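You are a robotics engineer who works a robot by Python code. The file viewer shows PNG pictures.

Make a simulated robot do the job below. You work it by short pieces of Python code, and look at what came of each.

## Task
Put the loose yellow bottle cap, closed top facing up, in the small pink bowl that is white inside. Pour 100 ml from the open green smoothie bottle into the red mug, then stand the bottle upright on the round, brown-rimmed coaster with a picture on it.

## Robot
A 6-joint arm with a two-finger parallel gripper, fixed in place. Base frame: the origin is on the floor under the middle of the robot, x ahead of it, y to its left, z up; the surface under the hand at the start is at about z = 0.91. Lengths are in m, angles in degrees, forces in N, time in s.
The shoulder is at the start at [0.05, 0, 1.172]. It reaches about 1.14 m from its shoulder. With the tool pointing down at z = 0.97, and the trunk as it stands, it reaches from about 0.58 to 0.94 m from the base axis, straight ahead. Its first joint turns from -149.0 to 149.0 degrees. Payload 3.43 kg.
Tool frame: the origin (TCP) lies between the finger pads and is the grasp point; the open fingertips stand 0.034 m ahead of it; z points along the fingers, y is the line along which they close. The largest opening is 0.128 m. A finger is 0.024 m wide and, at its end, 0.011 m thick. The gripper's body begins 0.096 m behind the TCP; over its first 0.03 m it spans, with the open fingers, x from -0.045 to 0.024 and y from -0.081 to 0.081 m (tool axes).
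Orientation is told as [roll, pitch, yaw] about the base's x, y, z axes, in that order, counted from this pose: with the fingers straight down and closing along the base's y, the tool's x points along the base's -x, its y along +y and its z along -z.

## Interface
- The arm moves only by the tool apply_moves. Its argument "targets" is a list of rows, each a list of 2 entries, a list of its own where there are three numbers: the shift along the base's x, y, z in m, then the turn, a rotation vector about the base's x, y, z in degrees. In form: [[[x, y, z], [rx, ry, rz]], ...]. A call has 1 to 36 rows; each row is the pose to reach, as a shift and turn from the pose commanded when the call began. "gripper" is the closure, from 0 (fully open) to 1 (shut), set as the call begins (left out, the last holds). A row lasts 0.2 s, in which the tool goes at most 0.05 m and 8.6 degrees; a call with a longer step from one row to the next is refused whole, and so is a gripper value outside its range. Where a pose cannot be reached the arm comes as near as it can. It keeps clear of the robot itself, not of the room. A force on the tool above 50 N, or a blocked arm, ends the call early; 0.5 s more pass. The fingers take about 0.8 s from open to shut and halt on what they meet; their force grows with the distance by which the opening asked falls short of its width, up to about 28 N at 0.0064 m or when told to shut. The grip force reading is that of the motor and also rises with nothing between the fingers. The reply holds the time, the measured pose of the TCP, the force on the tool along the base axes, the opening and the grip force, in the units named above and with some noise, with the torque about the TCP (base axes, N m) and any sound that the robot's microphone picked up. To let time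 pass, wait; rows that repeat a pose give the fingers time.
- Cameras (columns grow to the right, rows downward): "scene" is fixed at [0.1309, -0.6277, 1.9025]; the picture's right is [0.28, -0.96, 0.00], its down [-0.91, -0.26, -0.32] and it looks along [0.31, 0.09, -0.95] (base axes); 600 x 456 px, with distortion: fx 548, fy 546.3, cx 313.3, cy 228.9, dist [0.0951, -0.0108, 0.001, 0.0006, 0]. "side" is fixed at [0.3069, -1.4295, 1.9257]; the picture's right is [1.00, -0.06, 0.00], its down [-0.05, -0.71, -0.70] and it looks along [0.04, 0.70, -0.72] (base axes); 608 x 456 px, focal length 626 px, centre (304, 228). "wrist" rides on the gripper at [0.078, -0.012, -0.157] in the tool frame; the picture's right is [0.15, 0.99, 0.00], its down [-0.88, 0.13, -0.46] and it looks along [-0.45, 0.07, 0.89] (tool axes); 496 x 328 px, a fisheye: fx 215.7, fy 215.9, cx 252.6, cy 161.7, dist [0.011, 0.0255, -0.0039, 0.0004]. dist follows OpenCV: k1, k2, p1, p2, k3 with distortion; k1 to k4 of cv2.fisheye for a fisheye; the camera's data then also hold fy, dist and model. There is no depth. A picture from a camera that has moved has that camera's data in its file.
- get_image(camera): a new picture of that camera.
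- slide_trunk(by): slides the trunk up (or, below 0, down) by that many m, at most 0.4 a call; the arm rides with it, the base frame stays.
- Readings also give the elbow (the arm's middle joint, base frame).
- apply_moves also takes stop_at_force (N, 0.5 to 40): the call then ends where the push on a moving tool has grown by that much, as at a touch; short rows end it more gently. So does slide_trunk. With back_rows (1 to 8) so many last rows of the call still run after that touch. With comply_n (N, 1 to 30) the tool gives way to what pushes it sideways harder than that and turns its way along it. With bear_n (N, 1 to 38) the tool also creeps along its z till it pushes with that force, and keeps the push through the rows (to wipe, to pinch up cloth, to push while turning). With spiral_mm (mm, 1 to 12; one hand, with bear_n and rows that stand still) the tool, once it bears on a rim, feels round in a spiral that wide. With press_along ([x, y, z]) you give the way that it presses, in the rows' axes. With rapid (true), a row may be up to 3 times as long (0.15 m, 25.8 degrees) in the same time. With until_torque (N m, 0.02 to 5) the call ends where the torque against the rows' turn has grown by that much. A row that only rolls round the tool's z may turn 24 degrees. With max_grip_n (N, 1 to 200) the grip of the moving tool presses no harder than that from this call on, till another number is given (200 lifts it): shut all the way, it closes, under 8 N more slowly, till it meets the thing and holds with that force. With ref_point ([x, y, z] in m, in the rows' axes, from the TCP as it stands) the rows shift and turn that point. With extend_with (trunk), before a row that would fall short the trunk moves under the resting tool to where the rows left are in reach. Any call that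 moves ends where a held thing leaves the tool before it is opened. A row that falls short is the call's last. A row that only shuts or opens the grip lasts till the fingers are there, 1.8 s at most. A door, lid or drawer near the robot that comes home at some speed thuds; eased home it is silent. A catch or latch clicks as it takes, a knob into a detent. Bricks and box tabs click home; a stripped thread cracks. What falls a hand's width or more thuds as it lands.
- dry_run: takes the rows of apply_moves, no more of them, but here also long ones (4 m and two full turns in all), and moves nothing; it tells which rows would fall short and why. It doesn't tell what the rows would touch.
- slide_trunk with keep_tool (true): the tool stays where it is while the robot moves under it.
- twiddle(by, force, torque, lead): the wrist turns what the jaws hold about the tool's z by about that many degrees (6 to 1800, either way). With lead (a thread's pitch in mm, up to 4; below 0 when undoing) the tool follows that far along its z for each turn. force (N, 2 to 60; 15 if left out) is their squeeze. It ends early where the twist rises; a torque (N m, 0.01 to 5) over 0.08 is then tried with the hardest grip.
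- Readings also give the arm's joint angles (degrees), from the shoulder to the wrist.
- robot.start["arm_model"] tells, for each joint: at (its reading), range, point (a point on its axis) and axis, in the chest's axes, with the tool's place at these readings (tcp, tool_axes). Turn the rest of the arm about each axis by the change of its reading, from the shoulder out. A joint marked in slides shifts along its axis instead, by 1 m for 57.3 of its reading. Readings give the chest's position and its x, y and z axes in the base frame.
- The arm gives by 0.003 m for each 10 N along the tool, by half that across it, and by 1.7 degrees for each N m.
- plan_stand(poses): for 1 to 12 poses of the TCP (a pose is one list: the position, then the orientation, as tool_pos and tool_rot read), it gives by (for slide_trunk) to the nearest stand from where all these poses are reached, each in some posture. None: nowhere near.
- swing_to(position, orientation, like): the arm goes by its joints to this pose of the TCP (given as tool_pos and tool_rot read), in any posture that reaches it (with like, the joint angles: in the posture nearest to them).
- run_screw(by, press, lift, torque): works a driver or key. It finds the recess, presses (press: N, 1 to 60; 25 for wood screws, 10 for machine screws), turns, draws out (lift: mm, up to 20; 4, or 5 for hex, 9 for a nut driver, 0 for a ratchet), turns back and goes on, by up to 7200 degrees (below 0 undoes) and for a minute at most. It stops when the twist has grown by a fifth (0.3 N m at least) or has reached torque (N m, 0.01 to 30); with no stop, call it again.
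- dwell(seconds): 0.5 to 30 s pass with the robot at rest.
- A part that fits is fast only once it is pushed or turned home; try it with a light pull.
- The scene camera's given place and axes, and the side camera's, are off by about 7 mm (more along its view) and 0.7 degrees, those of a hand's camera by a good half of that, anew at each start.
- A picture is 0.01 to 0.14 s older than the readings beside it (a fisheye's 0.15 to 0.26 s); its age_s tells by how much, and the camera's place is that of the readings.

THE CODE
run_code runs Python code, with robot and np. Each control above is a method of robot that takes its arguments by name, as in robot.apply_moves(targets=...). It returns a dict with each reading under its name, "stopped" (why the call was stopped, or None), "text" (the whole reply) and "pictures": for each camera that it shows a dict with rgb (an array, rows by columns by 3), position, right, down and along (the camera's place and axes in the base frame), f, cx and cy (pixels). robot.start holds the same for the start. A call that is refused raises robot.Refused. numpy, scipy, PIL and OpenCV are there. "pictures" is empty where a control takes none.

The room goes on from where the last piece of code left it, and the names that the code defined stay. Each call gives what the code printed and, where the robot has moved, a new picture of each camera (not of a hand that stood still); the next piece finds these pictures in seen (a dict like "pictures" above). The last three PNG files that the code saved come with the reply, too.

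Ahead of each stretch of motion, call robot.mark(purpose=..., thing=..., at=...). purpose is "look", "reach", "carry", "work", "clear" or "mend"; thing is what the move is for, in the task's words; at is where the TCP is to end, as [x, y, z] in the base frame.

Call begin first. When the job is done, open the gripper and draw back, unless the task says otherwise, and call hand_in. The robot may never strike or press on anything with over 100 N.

Request:
begin()

```text
The code runs in /workdir/runs/start0.
time: 0.0
tool_pos: [0.6208, -0.5382, 1.2366]
tool_rot: [-0.1, 0.0, -0.1]
ft_force: [-0.3, 0.2, -0.6]
wrist_torque: [0.0, -0.01, -0.01]
finger_gap: 0.1279
grip_force: 0.0
joint angles: [43.3, 111.7, 0.0, 18.6, 0.0, -111.7, -43.3]
elbow: [0.5555, -0.4761, 1.4458]
trunk travel left (down, up): [-0.647, 0.063]
chest position: [0.0007, -0.0, 1.1726]
chest axes: [[1.0, -0.0002, 0.0001], [0.0002, 1.0, 0.0], [-0.0001, 0.0, 1.0]]
at 0 s; pictures: scene, wrist, side
```

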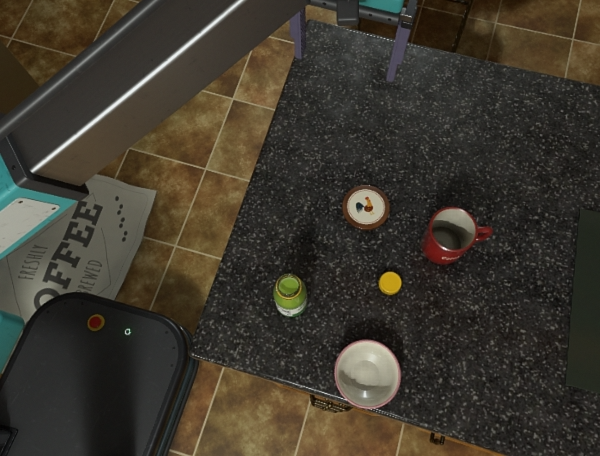

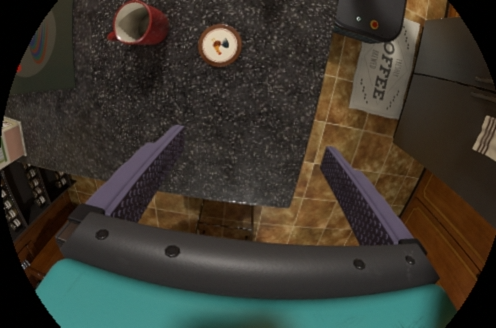

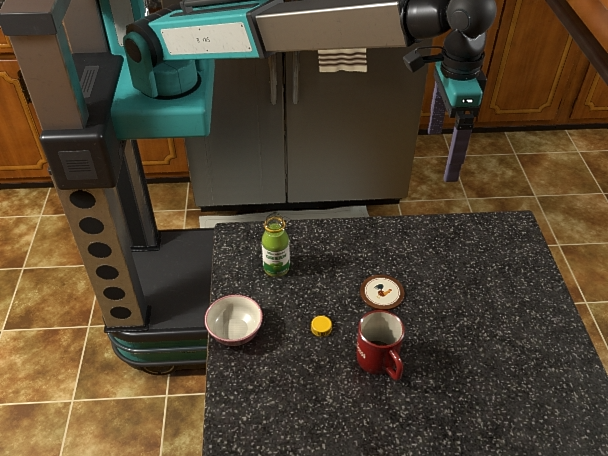

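```python
import cv2, json
from PIL import Image
print(robot.start.keys())
for k,v in robot.start.items():
    if k not in('pictures',): print(k, v)
P=robot.start['pictures']
for c,p in P.items():
    print(c,{k:(v if k!='rgb' else v.shape) for k,v in p.items()})
def crop(p,box,s,name):
    im=Image.fromarray(p['rgb']).crop(box)
    im=im.resize((im.width*s,im.height*s),Image.BICUBIC); im.save(name)
crop(P['scene'],(250,170,510,420),4,'a.png')
crop(P['side'],(190,200,430,400),5,'b.png')
```

```text
dict_keys(['stopped', 'text', 'time', 'tool_pos', 'tool_rot', 'ft_force', 'wrist_torque', 'finger_gap', 'grip_force', 'joint angles', 'elbow', 'trunk travel left (down, up)', 'chest position', 'chest axes', 'pictures', 'arm_model'])
stopped None
text time: 0.0
tool_pos: [0.6208, -0.5382, 1.2366]
tool_rot: [-0.1, 0.0, -0.1]
ft_force: [-0.3, 0.2, -0.6]
wrist_torque: [0.0, -0.01, -0.01]
finger_gap: 0.1279
grip_force: 0.0
joint angles: [43.3, 111.7, 0.0, 18.6, 0.0, -111.7, -43.3]
elbow: [0.5555, -0.4761, 1.4458]
trunk travel left (down, up): [-0.647, 0.063]
chest position: [0.0007, -0.0, 1.1726]
chest axes: [[1.0, -0.0002, 0.0001], [0.0002, 1.0, 0.0], [-0.0001, 0.0, 1.0]]
time 0.0
tool_pos [0.6208, -0.5382, 1.2366]
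tool_rot [-0.1, 0.0, -0.1]
ft_force [-0.3, 0.2, -0.6]
wrist_torque [0.0, -0.01, -0.01]
finger_gap 0.1279
grip_force 0.0
joint angles [43.3, 111.7, 0.0, 18.6, 0.0, -111.7, -43.3]
elbow [0.5555, -0.4761, 1.4458]
trunk travel left (down, up) [-0.647, 0.063]
chest position [0.0007, -0.0, 1.1726]
chest axes [[1.0, -0.0002, 0.0001], [0.0002, 1.0, 0.0], [-0.0001, 0.0, 1.0]]
arm_model {'at': [43.29, 111.65, 0.0, 18.58, 0.0, -111.65, -43.28], 'range': [[-147.0, 147.0], [38.0, 138.0], [0.0, 0.0], [0.0, 22.0], [-164.0, 164.0], [-115.0, 115.0], [-172.0, 172.0]], 'point': [[0.0501, 0.0, -0.1299], [0.0501, 0.0, 0.0001], [0.3207, -0.2549, 0.1477], [0.5537, -0.4743, 0.2747], [0.5537, -0.4743, 0.2747], [0.6213, -0.5381, 0.3116], [0.6213, -0.5381, 0.2466]], 'axis': [[-0.0001, 0.0, -1.0], [-0.6857, -0.7279, 0.0001], [0.0, 0.0, 0.0], [0.6766, -0.6373, 0.3689], [0.6766, -0.6373, 0.3689], [-0.6857, -0.7279, 0.0001], [-0.0001, 0.0, -1.0]], 'slides': [False, False, False, True, False, False, False], 'tcp': [0.6213, -0.5381, 0.0656], 'tool_axes': [[-1.0, 0.0002, 0.0001], [0.0002, 1.0, 0.0], [-0.0001, 0.0, -1.0]]}
scene {'position': array([ 0.1309, -0.6277,  1.9025]), 'right': array([ 0.2758, -0.9612,  0.    ]), 'down': array([-0.9114, -0.2616, -0.3176]), 'along': array([ 0.3052,  0.0876, -0.9482]), 'f': 548.0, 'cx': 313.3, 'cy': 228.9, 'fy': 546.3, 'dist': array([ 0.0951, -0.0108,  0.001 ,  0.0006,  0.    ]), 'model': 'radial', 'age_s': 0.116, 'rgb': (456, 600, 3)}
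wrist {'position': array([ 0.5421, -0.5497,  1.394 ]), 'right': array([-1.461e-01,  9.893e-01, -4.000e-04]), 'down': array([0.8809, 0.1303, 0.4552]), 'along': array([ 0.4503,  0.0661, -0.8904]), 'f': 215.7, 'cx': 252.6, 'cy': 161.7, 'fy': 215.9, 'dist': array([ 0.011 ,  0.0255, -0.0039,  0.0004]), 'model': 'fisheye', 'age_s': 0.177, 'rgb': (328, 496, 3)}
side {'position': array([ 0.3069, -1.4295,  1.9257]), 'right': array([ 0.998 , -0.0637,  0.    ]), 'down': array([-0.0456, -0.7137, -0.699 ]), 'along': array([ 0.0445,  0.6976, -0.7151]), 'f': 626.4, 'cx': 304.0, 'cy': 228.0, 'age_s': 0.109, 'rgb': (456, 608, 3)}
at 0 s; pictures: a.png, b.png
```

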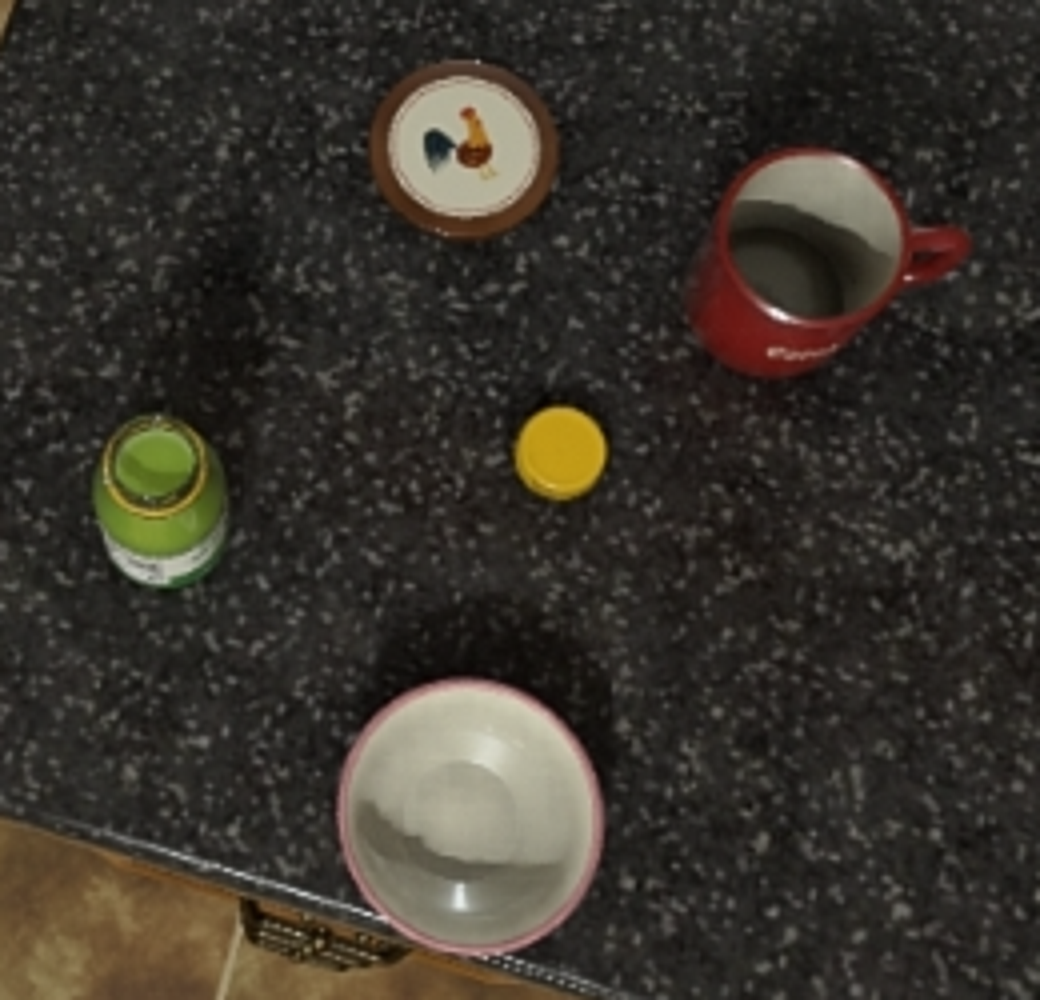

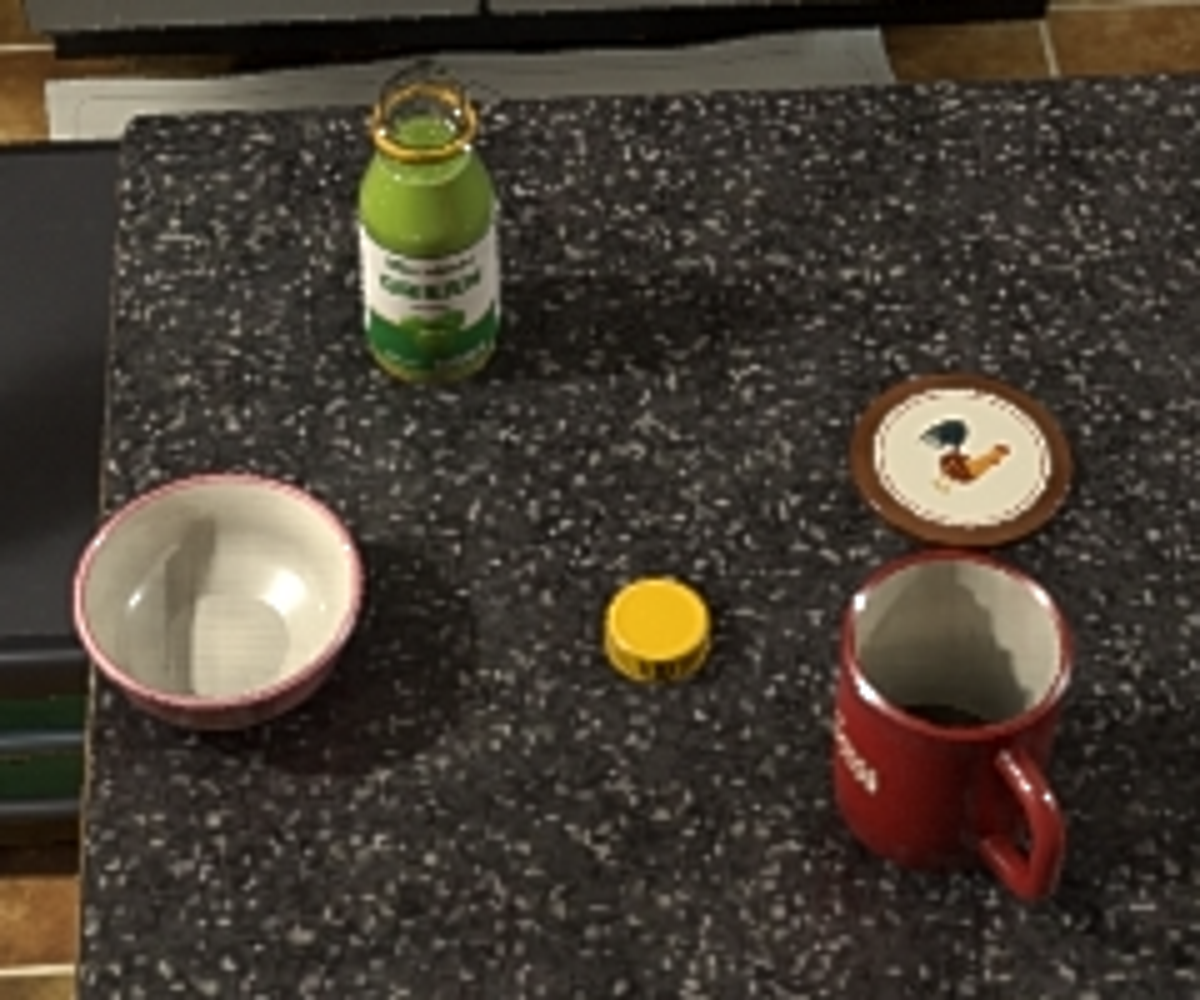

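```python
from scipy.spatial.transform import Rotation as Rot
from scipy.optimize import least_squares
def Kof(p): return np.array([[p['f'],0,p['cx']],[0,p.get('fy',p['f']),p['cy']],[0,0,1.]])
def Rof(p): return np.array([p['right'],p['down'],p['along']])
def ray(p,uv):
    uv=np.array(uv,float).reshape(-1,1,2)
    m=p.get('model')
    if m=='fisheye': n=cv2.fisheye.undistortPoints(uv,Kof(p),np.array(p['dist'],float))
    elif m=='radial': n=cv2.undistortPoints(uv,Kof(p),np.array(p['dist'],float))
    else: n=cv2.undistortPoints(uv,Kof(p),None)
    n=n.reshape(-1,2); d=np.c_[n,np.ones(len(n))]@Rof(p)
    return d/np.linalg.norm(d,axis=1,keepdims=True)
def proj(p,X):
    X=np.array(X,float).reshape(-1,3); c=(X-p['position'])@Rof(p).T
    m=p.get('model')
    if m=='fisheye':
        r=np.hypot(c[:,0],c[:,1]); th=np.arctan2(r,c[:,2]); k=p['dist']
        td=th*(1+k[0]*th**2+k[1]*th**4+k[2]*th**6+k[3]*th**8)
        return np.c_[p['f']*td*c[:,0]/(r+1e-12)+p['cx'],p['fy']*td*c[:,1]/(r+1e-12)+p['cy']]
    return cv2.projectPoints(c,np.zeros(3),np.zeros(3),Kof(p),np.array(p['dist'],float) if m=='radial' else None)[0].reshape(-1,2)
def onz(p,uv,z):
    d=ray(p,uv); t=(z-p['position'][2])/d[:,2]; return p['position']+d*t[:,None]
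def tri(obs):
    A=np.zeros((3,3));b=np.zeros(3)
    for p,uv in obs:
        d=ray(p,uv)[0]; M=np.eye(3)-np.outer(d,d); A+=M; b+=M@p['position']
    X=np.linalg.solve(A,b)
    return X,[np.round(proj(p,X)[0]-uv,1) for p,uv in obs]
def avg(cam,n=12):
    ps=[]
    for i in range(n):
        r=robot.get_image(camera=cam); ps.append(r['pictures'][cam])
    p=dict(ps[-1]); p['rgbf']=np.mean([q['rgb'].astype(float) for q in ps],0); p['rgb']=np.clip(p['rgbf']+.5,0,255).astype(np.uint8)
    for k in('position','right','down','along'): p[k]=np.mean([q[k] for q in ps],0)
    return p
r=robot.get_image(camera='side'); print(r['text'])
S0={c:avg(c) for c in('scene','side','wrist')}
print(robot.get_image(camera='side')['text'])
def zoom(p,box,s,name=None,curves=(),grid=10,gamma=1):
    a=p['rgb']
    if gamma!=1: a=(255*(a/255.)**gamma).astype(np.uint8)
    im=Image.fromarray(a).crop(box); im=np.array(im.resize((im.width*s,im.height*s),Image.LANCZOS))
    if grid:
        for u in range(-(-box[0]//grid)*grid,box[2],grid):
            x=int((u-box[0]+.5)*s); cv2.line(im,(x,0),(x,8),(255,255,0),1); cv2.putText(im,str(u),(x-12,20),0,.4,(255,255,0),1)
        for v in range(-(-box[1]//grid)*grid,box[3],grid):
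            y=int((v-box[1]+.5)*s); cv2.line(im,(0,y),(8,y),(255,255,0),1); cv2.putText(im,str(v),(10,y+4),0,.4,(255,255,0),1)
    for c in curves:
        uv=proj(p,c) if np.shape(c)[-1]==3 else np.array(c)
        for q in uv:
            cv2.circle(im,(int((q[0]-box[0]+.5)*s),int((q[1]-box[1]+.5)*s)),1,(0,255,255),-1)
    if name: Image.fromarray(im).save(name)
    return im
zoom(S0['side'],(250,205,305,285),12,'a.png')
zoom(S0['scene'],(262,265,320,325),14,'b.png',gamma=.7)
zoom(S0['wrist'],(90,0,260,80),6,'c.png',gamma=.8)
```

```text
taken
taken
at 0 s; pictures: a.png, b.png, c.png
```

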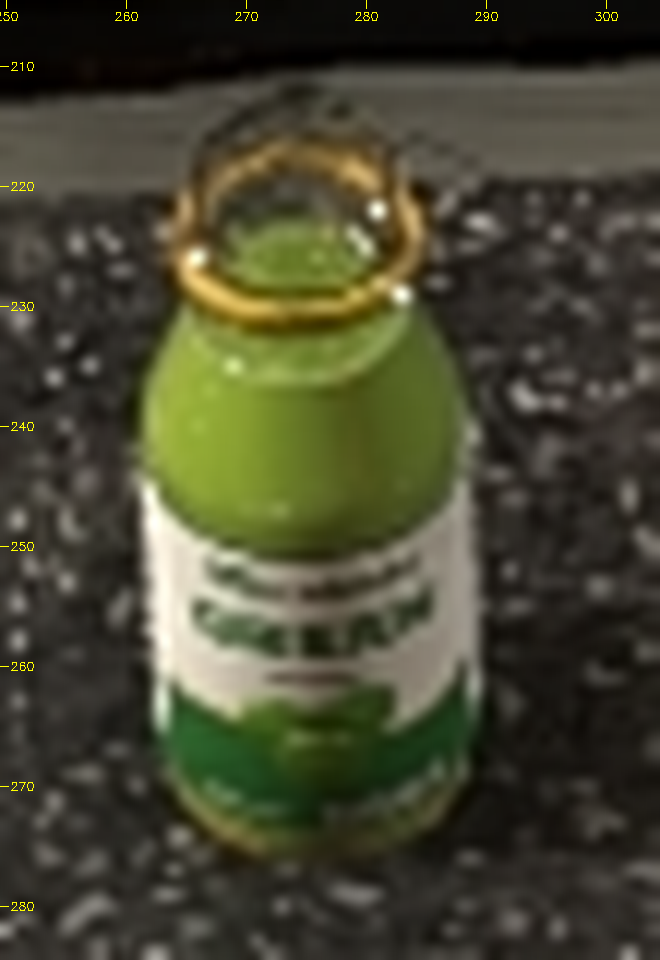

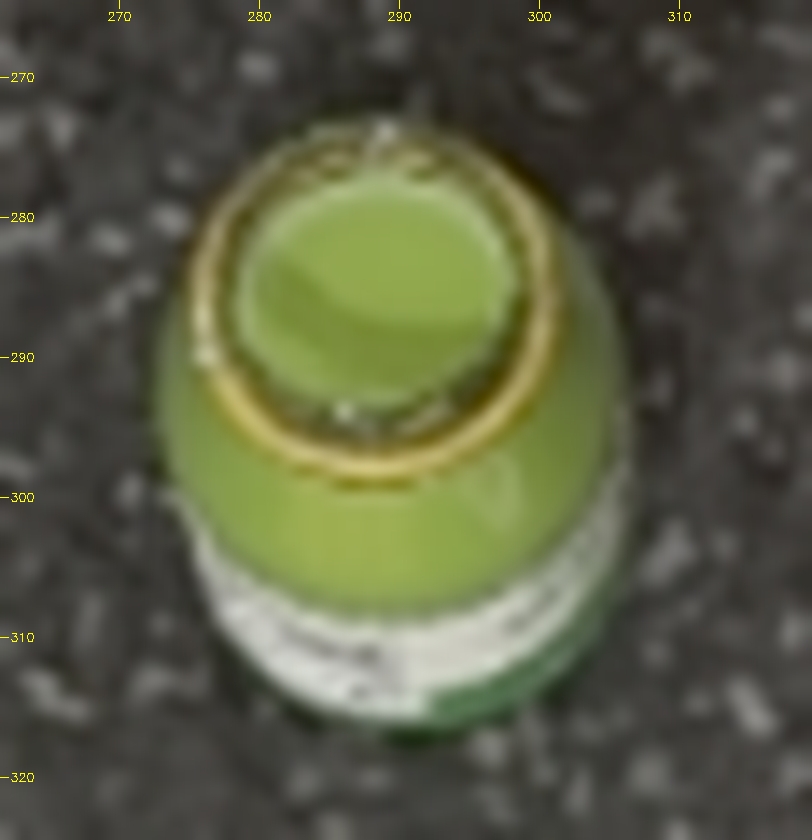

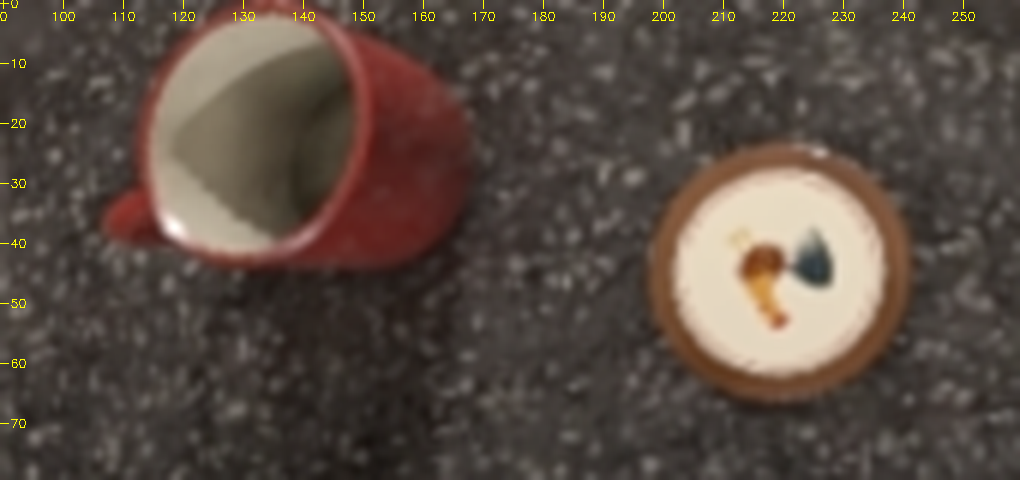

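```python
sc,sd,wr=S0['scene'],S0['side'],S0['wrist']
def c4(x,y): return (250+x/4-.5,170+y/4-.5)
def c5(x,y): return (190+x/5-.5,200+y/5-.5)
print('coaster',tri([(sc,c4(464,147)),(sd,c5(962,457))]), tri([(sc,c4(464,147)),(sd,c5(962,457)),(wr,(219.3,44.5))]))
print('cap',tri([(sc,c4(562,449)),(sd,c5(657,617))]))
print('mug',tri([(sc,c4(812,236)),(sd,c5(956,644))]),tri([(sc,c4(812,236)),(sd,c5(956,644)),(wr,(132,22))]))
print('bowl',tri([(sc,c4(470,815)),(sd,c5(219,590))]))
print('ring',tri([(sc,(288.2,286)),(sd,(274.3,223.8))]))
print('corner',tri([(sc,(192,355)),(sd,(215,223))]))
print('corner2',tri([(sc,(309,20)),(sd,(532,211)),(wr,(298,208))]))
for p,uv in[(sc,c4(464,147)),(sd,c5(962,457)),(wr,(219.3,44.5))]: print(onz(p,uv,.915))
zoom(sc,(280,0,430,100),6,'a.png',gamma=.7)
zoom(sd,(400,20,550,230),5,'b.png',gamma=.7)
zoom(wr,(0,0,496,328),2,'c.png',grid=50,gamma=.8)
```

```text
coaster (array([ 0.52388573, -0.62081944,  0.89988409]), [array([-0.1,  1.5]), array([ 1.2, -0.6])]) (array([ 0.52070005, -0.62414171,  0.90645305]), [array([1.5, 2.2]), array([ 0.2, -1.3]), array([0.8, 1.2])])
cap (array([ 0.38863389, -0.70088734,  0.90896886]), [array([-0. ,  1.1]), array([ 0.9, -0.4])])
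mug (array([ 0.48976634, -0.77713192,  0.98987695]), [array([-0.1,  1.5]), array([ 1.3, -0.6])]) (array([ 0.48638888, -0.78122226,  1.00012568]), [array([3.3, 2. ]), array([ 0.2, -2. ]), array([2.1, 0.7])])
bowl (array([ 0.2172106 , -0.69754108,  0.93648612]), [array([-0. ,  0.6]), array([ 0.5, -0.2])])
ring (array([ 0.30548704, -0.53498364,  1.02564593]), [array([-0.1,  1.2]), array([ 0.8, -0.4])])
corner (array([ 0.1663307 , -0.39169846,  0.8922133 ]), [array([-0.1,  0.4]), array([ 0.3, -0.1])])
corner2 (array([ 0.93157893, -0.37221289,  0.87823951]), [array([-6.7, -1.7]), array([ 2. , -4.1]), array([-6.6, -3.4])])
[[ 0.52081205 -0.62032779  0.915     ]]
[[ 0.51801808 -0.63409376  0.915     ]]
[[ 0.5186455  -0.62480093  0.915     ]]
at 0 s; pictures: a.png, b.png, c.png
```

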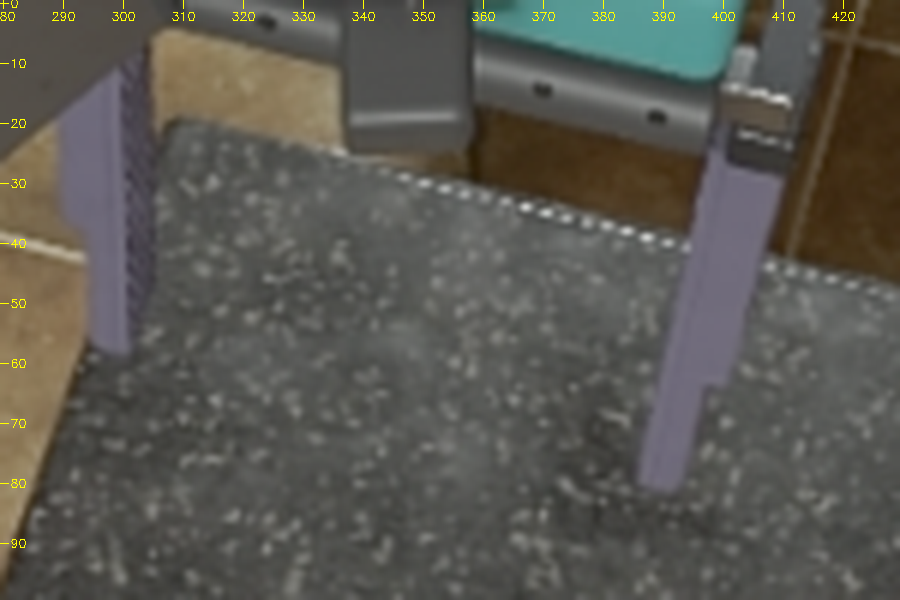

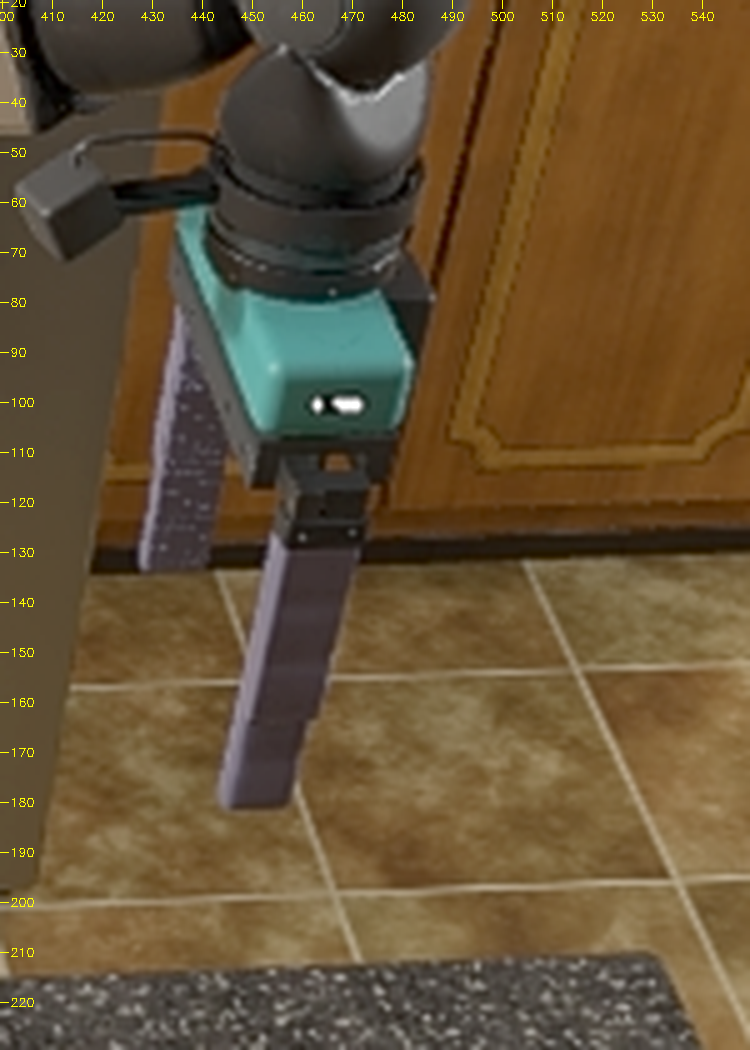

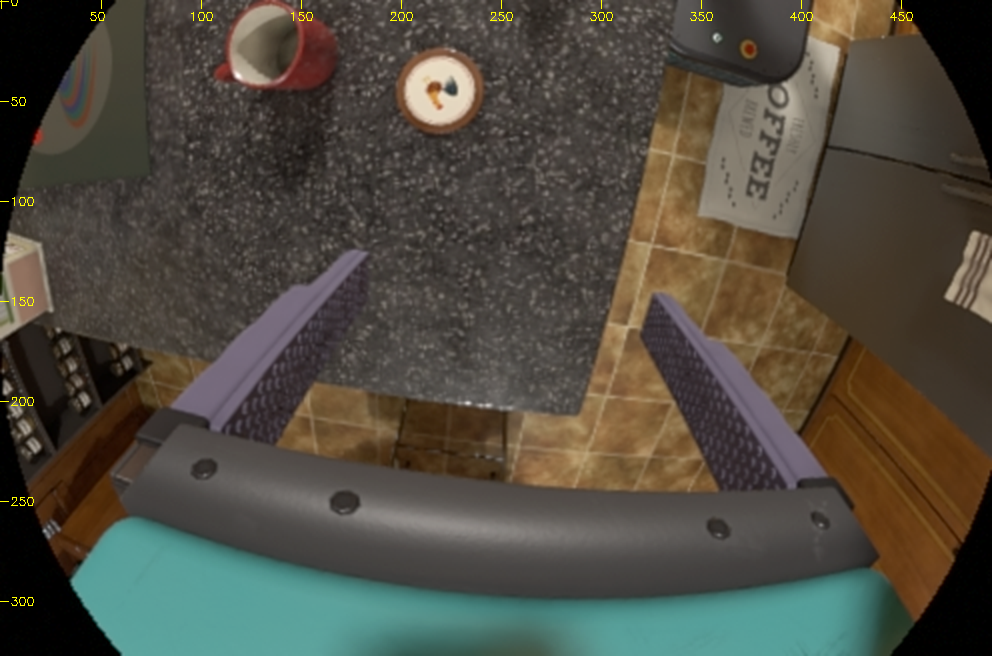

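```python
R0=np.diag([-1.,1,-1])
def Rtool(rpy): return Rot.from_euler('xyz',rpy,degrees=True).as_matrix()@R0
def rpy_of(R): return Rot.from_matrix(R@R0.T).as_euler('xyz',degrees=True)
st=robot.start
Tp=np.array(st['tool_pos']);TR=Rtool(st['tool_rot'])
def tips(g): return np.array([[sx*.012,sy*(g/2+o),.034] for sy in(-1,1) for sx in(1,-1) for o in(0,.011)])
tp=tips(.128)@TR.T+Tp
for p in(sc,sd,wr): print(np.round(proj(p,tp),1).tolist())
a=np.hstack([zoom(sc,(282,40,312,70),14,curves=[tp],gamma=.7),zoom(sc,(375,60,405,90),14,curves=[tp],gamma=.7)])
b=np.hstack([zoom(sd,(420,115,450,145),14,curves=[tp],gamma=.7),zoom(sd,(436,162,466,192),14,curves=[tp],gamma=.7)])
c=np.hstack([zoom(wr,(160,115,202,157),10,curves=[tp],gamma=.7),zoom(wr,(305,135,347,177),10,curves=[tp],gamma=.7)])
Image.fromarray(np.vstack([a,b,c])).save('a.png')
def ortho(p,z,x0=.15,x1=.95,y0=-1.1,y1=-.35,res=.001):
    xs=np.arange(x0,x1,res);ys=np.arange(y1,y0,-res)
    X,Y=np.meshgrid(xs,ys); uv=proj(p,np.c_[X.ravel(),Y.ravel(),np.full(X.size,z)]).astype(np.float32)
    return cv2.remap(p['rgb'],uv[:,0].reshape(X.shape),uv[:,1].reshape(X.shape),cv2.INTER_CUBIC),xs,ys
O={k:ortho(p,.91) for k,p in S0.items()}
Image.fromarray(np.hstack([O[k][0] for k in O])).save('b.png')
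```

```text
[[386.4, 79.7], [393.7, 81.5], [390.3, 66.2], [397.6, 67.9], [302.8, 59.3], [295.7, 57.5], [307.3, 46.1], [300.3, 44.3]]
[[444.5, 172.1], [445.9, 176.2], [457.9, 171.6], [459.4, 175.6], [429.9, 128.6], [428.7, 125.1], [442.3, 128.1], [441.1, 124.7]]
[[187.7, 124.5], [176.8, 123.3], [187.0, 147.5], [176.6, 146.1], [318.5, 142.9], [328.6, 144.6], [312.3, 164.3], [322.0, 165.6]]
at 0 s; pictures: a.png
```

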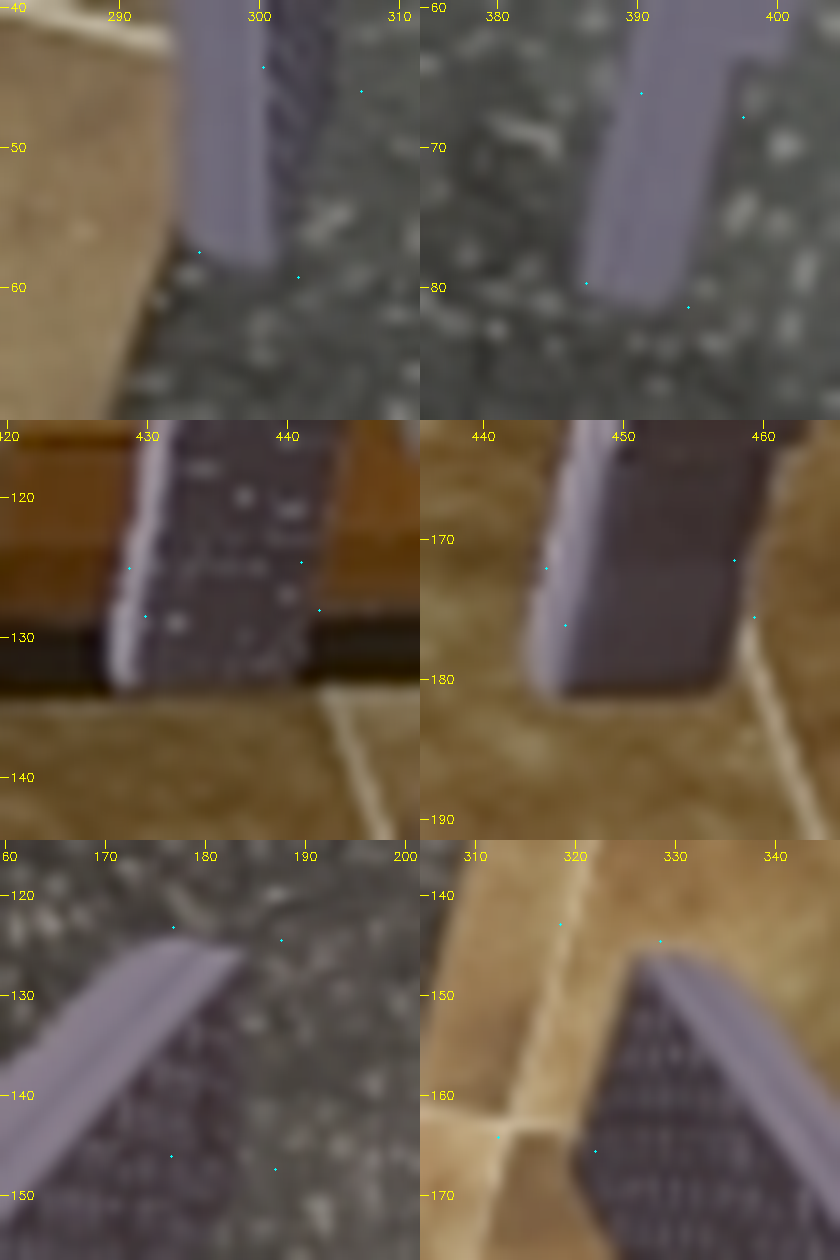

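```python
def hp(im,s1=1.5,s2=8):
    g=cv2.cvtColor(im,cv2.COLOR_RGB2GRAY).astype(np.float32); g=np.log(g+10)
    return cv2.GaussianBlur(g,(0,0),s1)-cv2.GaussianBlur(g,(0,0),s2)
def match(pa,pb,z,w=30,sr=22,step=40,thr=.55,**kw):
    A,xs,ys=ortho(pa,z,**kw);B,_,_=ortho(pb,z,**kw); a=hp(A);b=hp(B); out=[]
    for i in range(w+sr,len(ys)-w-sr,step):
        for j in range(w+sr,len(xs)-w-sr,step):
            pA=A[i-w:i+w+1,j-w:j+w+1].astype(int)
            if (pA.sum(2)==0).mean()>0 or ((pA.max(2)-pA.min(2))>22).mean()>.01 or (pA.mean(2)>150).mean()>.03: continue
            r=cv2.matchTemplate(b[i-w-sr:i+w+sr+1,j-w-sr:j+w+sr+1],a[i-w:i+w+1,j-w:j+w+1],cv2.TM_CCOEFF_NORMED)
            _,mx,_,(u,v)=cv2.minMaxLoc(r)
            if mx<thr or min(u,v)<1 or max(u,v)>2*sr-1: continue
            pB=B[i+v-sr-w:i+v-sr+w+1,j+u-sr-w:j+u-sr+w+1].astype(int)
            if (pB.sum(2)==0).mean()>0 or ((pB.max(2)-pB.min(2))>25).mean()>.01: continue
            du=.5*(r[v,u-1]-r[v,u+1])/(r[v,u-1]-2*r[v,u]+r[v,u+1]); dv=.5*(r[v-1,u]-r[v+1,u])/(r[v-1,u]-2*r[v,u]+r[v+1,u])
            Xa=[xs[j],ys[i],z];Xb=[xs[j]+(u+du-sr)*.001,ys[i]-(v+dv-sr)*.001,z]
            out.append((proj(pa,Xa)[0],proj(pb,Xb)[0],mx,Xa,np.subtract(Xb,Xa)))
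    return out
M1=match(sc,sd,.905);M2=match(sc,wr,.905);M3=match(sd,wr,.905)
for M in(M1,M2,M3):
    print(len(M)); 
    for m in M[::max(1,len(M)//12)]: print(np.round(m[3],3),np.round(m[4]*1000,1),round(m[2],2))
```

```text
157
[ 0.202 -0.442  0.905] [ -0.7 -14.5   0. ] 0.92
[ 0.842 -0.442  0.905] [ -8.5 -14.4   0. ] 0.88
[ 0.762 -0.482  0.905] [ -7.2 -13.7   0. ] 0.93
[ 0.722 -0.522  0.905] [ -6.5 -13.    0. ] 0.91
[ 0.802 -0.562  0.905] [ -7.2 -12.5   0. ] 0.86
[ 0.322 -0.642  0.905] [ -1.5 -11.1   0. ] 0.95
[ 0.722 -0.682  0.905] [ -5.4 -10.5   0. ] 0.94
[ 0.362 -0.762  0.905] [-1.4 -9.3  0. ] 0.97
[ 0.362 -0.802  0.905] [-1.2 -8.9  0. ] 0.98
[ 0.362 -0.842  0.905] [-1.  -8.3  0. ] 0.98
[ 0.322 -0.882  0.905] [-0.5 -7.8  0. ] 0.97
[ 0.282 -0.922  0.905] [ 0.1 -7.   0. ] 0.83
[ 0.802 -0.922  0.905] [-4.4 -7.6  0. ] 0.95
115
[ 0.442 -0.442  0.905] [-6.4  0.1  0. ] 0.93
[ 0.802 -0.442  0.905] [6.1 1.9 0. ] 0.87
[ 0.682 -0.482  0.905] [1.5 0.  0. ] 0.9
[ 0.562 -0.522  0.905] [-2.1 -1.9  0. ] 0.93
[ 0.602 -0.562  0.905] [-0.8 -3.1  0. ] 0.92
[ 0.642 -0.602  0.905] [ 1.2 -4.3  0. ] 0.91
[ 0.722 -0.642  0.905] [ 4.3 -5.1  0. ] 0.9
[ 0.842 -0.682  0.905] [ 9.4 -6.6  0. ] 0.84
[ 0.722 -0.762  0.905] [ 5.  -9.5  0. ] 0.84
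[ 0.762 -0.842  0.905] [  6.9 -12.6   0. ] 0.83
[ 0.642 -0.922  0.905] [  3.3 -15.3   0. ] 0.89
[ 0.562 -0.962  0.905] [  0.5 -16.1   0. ] 0.87
[ 0.482 -1.002  0.905] [ -2.  -17.9   0. ] 0.68
94
[ 0.442 -0.442  0.905] [-2.5 15.6  0. ] 0.82
[ 0.722 -0.442  0.905] [10.1 16.7  0. ] 0.86
[ 0.562 -0.482  0.905] [ 2.8 13.8  0. ] 0.88
[ 0.842 -0.482  0.905] [16.  15.3  0. ] 0.79
[ 0.682 -0.522  0.905] [ 8.3 12.6  0. ] 0.85
[ 0.642 -0.562  0.905] [ 6.7 10.1  0. ] 0.88
[ 0.642 -0.602  0.905] [6.8 8.1 0. ] 0.87
[ 0.642 -0.642  0.905] [6.3 6.4 0. ] 0.86
[ 0.642 -0.682  0.905] [6.3 4.2 0. ] 0.89
[ 0.682 -0.722  0.905] [8.  2.3 0. ] 0.74
[ 0.602 -0.802  0.905] [ 4.8 -1.5  0. ] 0.89
[ 0.682 -0.842  0.905] [ 8.1 -3.4  0. ] 0.85
[ 0.722 -0.882  0.905] [10.3 -5.3  0. ] 0.85
[ 0.722 -0.922  0.905] [10.  -7.6  0. ] 0.79
at 0 s; pictures: none, as the robot has not moved
```

```python
def corr(p,d):
    q=dict(p); R=Rof(p); q['position']=p['position']+d[:3]@R
    R2=Rot.from_rotvec(d[3:6]).as_matrix()@R; q['right'],q['down'],q['along']=R2; return q
IDX={'scene':0,'side':6,'wrist':12}
PAIRS=[('scene',sc,'side',sd,M1),('scene',sc,'wrist',wr,M2),('side',sd,'wrist',wr,M3)]
KNOWN=[('scene',sc,tp[0],(385.6,80.3)),('scene',sc,tp[4],(301.2,58.9)),('scene',sc,tp[6],(305.5,45.7)),
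('side',sd,tp[4],(428.9,133.9)),('side',sd,tp[6],(441.1,133.4)),('side',sd,tp[0],(443.1,178.0)),
('wrist',wr,tp[0],(184.2,125.9)),('wrist',wr,tp[4],(325.8,145.7)),('wrist',wr,tp[6],(319.3,167.3)),('wrist',wr,tp[2],(183,149))]
FREE=[[('scene',sc,c4(812,236)),('side',sd,c5(956,644))],[('scene',sc,(288.2,286)),('side',sd,(274.3,223.8))],[('scene',sc,(95.5,322.3)),('wrist',wr,(374,24))],[('scene',sc,(127.7,331)),('wrist',wr,(358.3,18.3))]]
def resid(x,verbose=False):
    out=[];z=x[18]
    C=lambda k,p:corr(p,x[IDX[k]:IDX[k]+6])
    for ka,pa,kb,pb,M in PAIRS:
        if not M: continue
        ua=np.array([m[0] for m in M]);ub=np.array([m[1] for m in M])
        e=(onz(C(ka,pa),ua,z)-onz(C(kb,pb),ub,z))[:,:2]
        if verbose: print(ka,kb,len(M),'rms mm',np.round(1000*e.std(0),2))
        out.append(e.ravel()/.0006)
    for k,p,X,uv in KNOWN:
        e=proj(C(k,p),X)[0]-uv; out.append(e/.5)
        if verbose: print(k,np.round(e,1))
    for f in FREE:
        obs=[(C(k,p),uv) for k,p,uv in f]; X,_=tri(obs)
        for p,uv in obs: out.append((proj(p,X)[0]-uv)/.6)
        if verbose: print(X,_)
    for k,s in(('scene',1),('side',1),('wrist',.6)):
        out.append(x[IDX[k]:IDX[k]+6]/(s*np.array([.005,.005,.012,.009,.009,.009])))
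    out.append([(z-.91)/.006])
    return np.concatenate(out)
def solve(x0):
    s=least_squares(resid,x0,x_scale=.005,loss='soft_l1',f_scale=2); resid(s.x,True)
    sd_=np.sqrt(np.diag(np.linalg.inv(s.jac.T@s.jac)))
    print(np.round(s.x[:18].reshape(3,6)*1000,1),s.x[18]); print(np.round(sd_*1000,1)); return s.x
XC=solve(np.r_[np.zeros(18),.91])
def C(k,p): return corr(p,XC[IDX[k]:IDX[k]+6])
scc,sdc,wrc=C('scene',sc),C('side',sd),C('wrist',wr)
print('coaster', tri([(scc,c4(464,147)),(sdc,c5(962,457)),(wrc,(219.3,44.5))]))
print('cap',tri([(scc,c4(562,449)),(sdc,c5(657,617))]))
print('mug',tri([(scc,c4(812,236)),(sdc,c5(956,644)),(wrc,(132,22))]))
print('bowl',tri([(scc,c4(470,815)),(sdc,c5(219,590))]))
print('ring',tri([(scc,(288.2,286)),(sdc,(274.3,223.8))]))
```

```text
scene side 157 rms mm [0.09 0.09]
scene wrist 115 rms mm [0.24 0.19]
side wrist 94 rms mm [0.21 0.2 ]
scene [-0.2 -0.3]
scene [-0.4 -0.1]
scene [-0.1 -0.2]
side [-0.5 -0. ]
side [-0.3  0. ]
side [-0.1 -0.2]
wrist [-0.1 -0.7]
wrist [-0.5 -0.8]
wrist [-0.9  0.5]
wrist [0.5 1. ]
[ 0.49072062 -0.77464642  1.00542317] [array([-0. ,  0.2]), array([ 0.2, -0.1])]
[ 0.30929662 -0.54000316  1.04465689] [array([ 0. , -0.2]), array([-0.2,  0. ])]
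[0.21033135 0.03728203 0.28836927] [array([0.1, 0.1]), array([0., 0.])]
[ 0.21163584 -0.05998209  0.29113362] [array([-0.1, -0. ]), array([-0.1, -0.1])]
[[ 1.3 -0.7 12.1 -2.7 -3.2  4.2]
 [ 2.5 -3.7  9.  -5.8 -2.   2.5]
 [-1.7 -2.4 15.9 -4.7 -0.6 -1.4]] 0.9133868625950192
[1.4 1.2 2.9 0.8 1.1 2.4 2.5 1.1 4.4 0.5 1.8 1.8 0.3 0.3 0.7 0.8 1.3 2.2
 1.6]
coaster (array([ 0.52312602, -0.62253339,  0.92030716]), [array([-0.1,  0.1]), array([-0.2, -0.1]), array([-0.1,  0.2])])
cap (array([ 0.39151198, -0.70084266,  0.92842879]), [array([-0.,  0.]), array([-0.1, -0. ])])
mug (array([ 0.49082289, -0.77461371,  1.0052715 ]), [array([-0. ,  0.2]), array([ 0.2, -0.1]), array([-0. , -0.1])])
bowl (array([ 0.22408516, -0.69806322,  0.95584831]), [array([ 0. , -0.1]), array([-0.1,  0. ])])
ring (array([ 0.30929662, -0.54000316,  1.04465689]), [array([ 0. , -0.2]), array([-0.2,  0. ])])
at 0 s; pictures: none, as the robot has not moved
```

```python
ZT=XC[18]
def circ(c,r,z=None,n=48):
    t=np.linspace(0,2*np.pi,n,endpoint=False); z=c[2] if z is None else z
    return np.c_[c[0]+r*np.cos(t),c[1]+r*np.sin(t),np.full(n,z)]
CAP=np.array([.3915,-.7008,.9284]);MUG=np.array([.4908,-.7746,1.0053]);BOWL=np.array([.2241,-.6981,.9558]);COA=np.array([.5231,-.6225,.9203]);BOT=np.array([.3093,-.5400,ZT])
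cv_=[circ(CAP,.0197),circ(CAP,.0197,ZT),circ(MUG,.041),circ(MUG,.037),circ(MUG,.039,ZT),circ(BOWL,.055),circ(BOWL,.024,ZT+.006),circ(COA,.046),circ(COA,.046,ZT)]
zoom(scc,(325,175,500,415),5,'a.png',curves=cv_,gamma=.7,grid=20)
zoom(sdc,(195,265,415,390),5,'b.png',curves=cv_,gamma=.7,grid=20)
bc=[circ(BOT,.027,ZT+.005),circ(BOT,.0275,ZT+.078),circ(BOT,.02,1.0447),circ(BOT,.0175,1.058),circ(BOT,.017,1.03)]
Image.fromarray(np.hstack([zoom(sdc,(255,205,295,285),12,curves=bc,gamma=.7),zoom(scc,(268,255,312,335),12,curves=bc,gamma=.7)])).save('c.png')
```

```text
at 0 s; pictures: a.png, b.png, c.png
```

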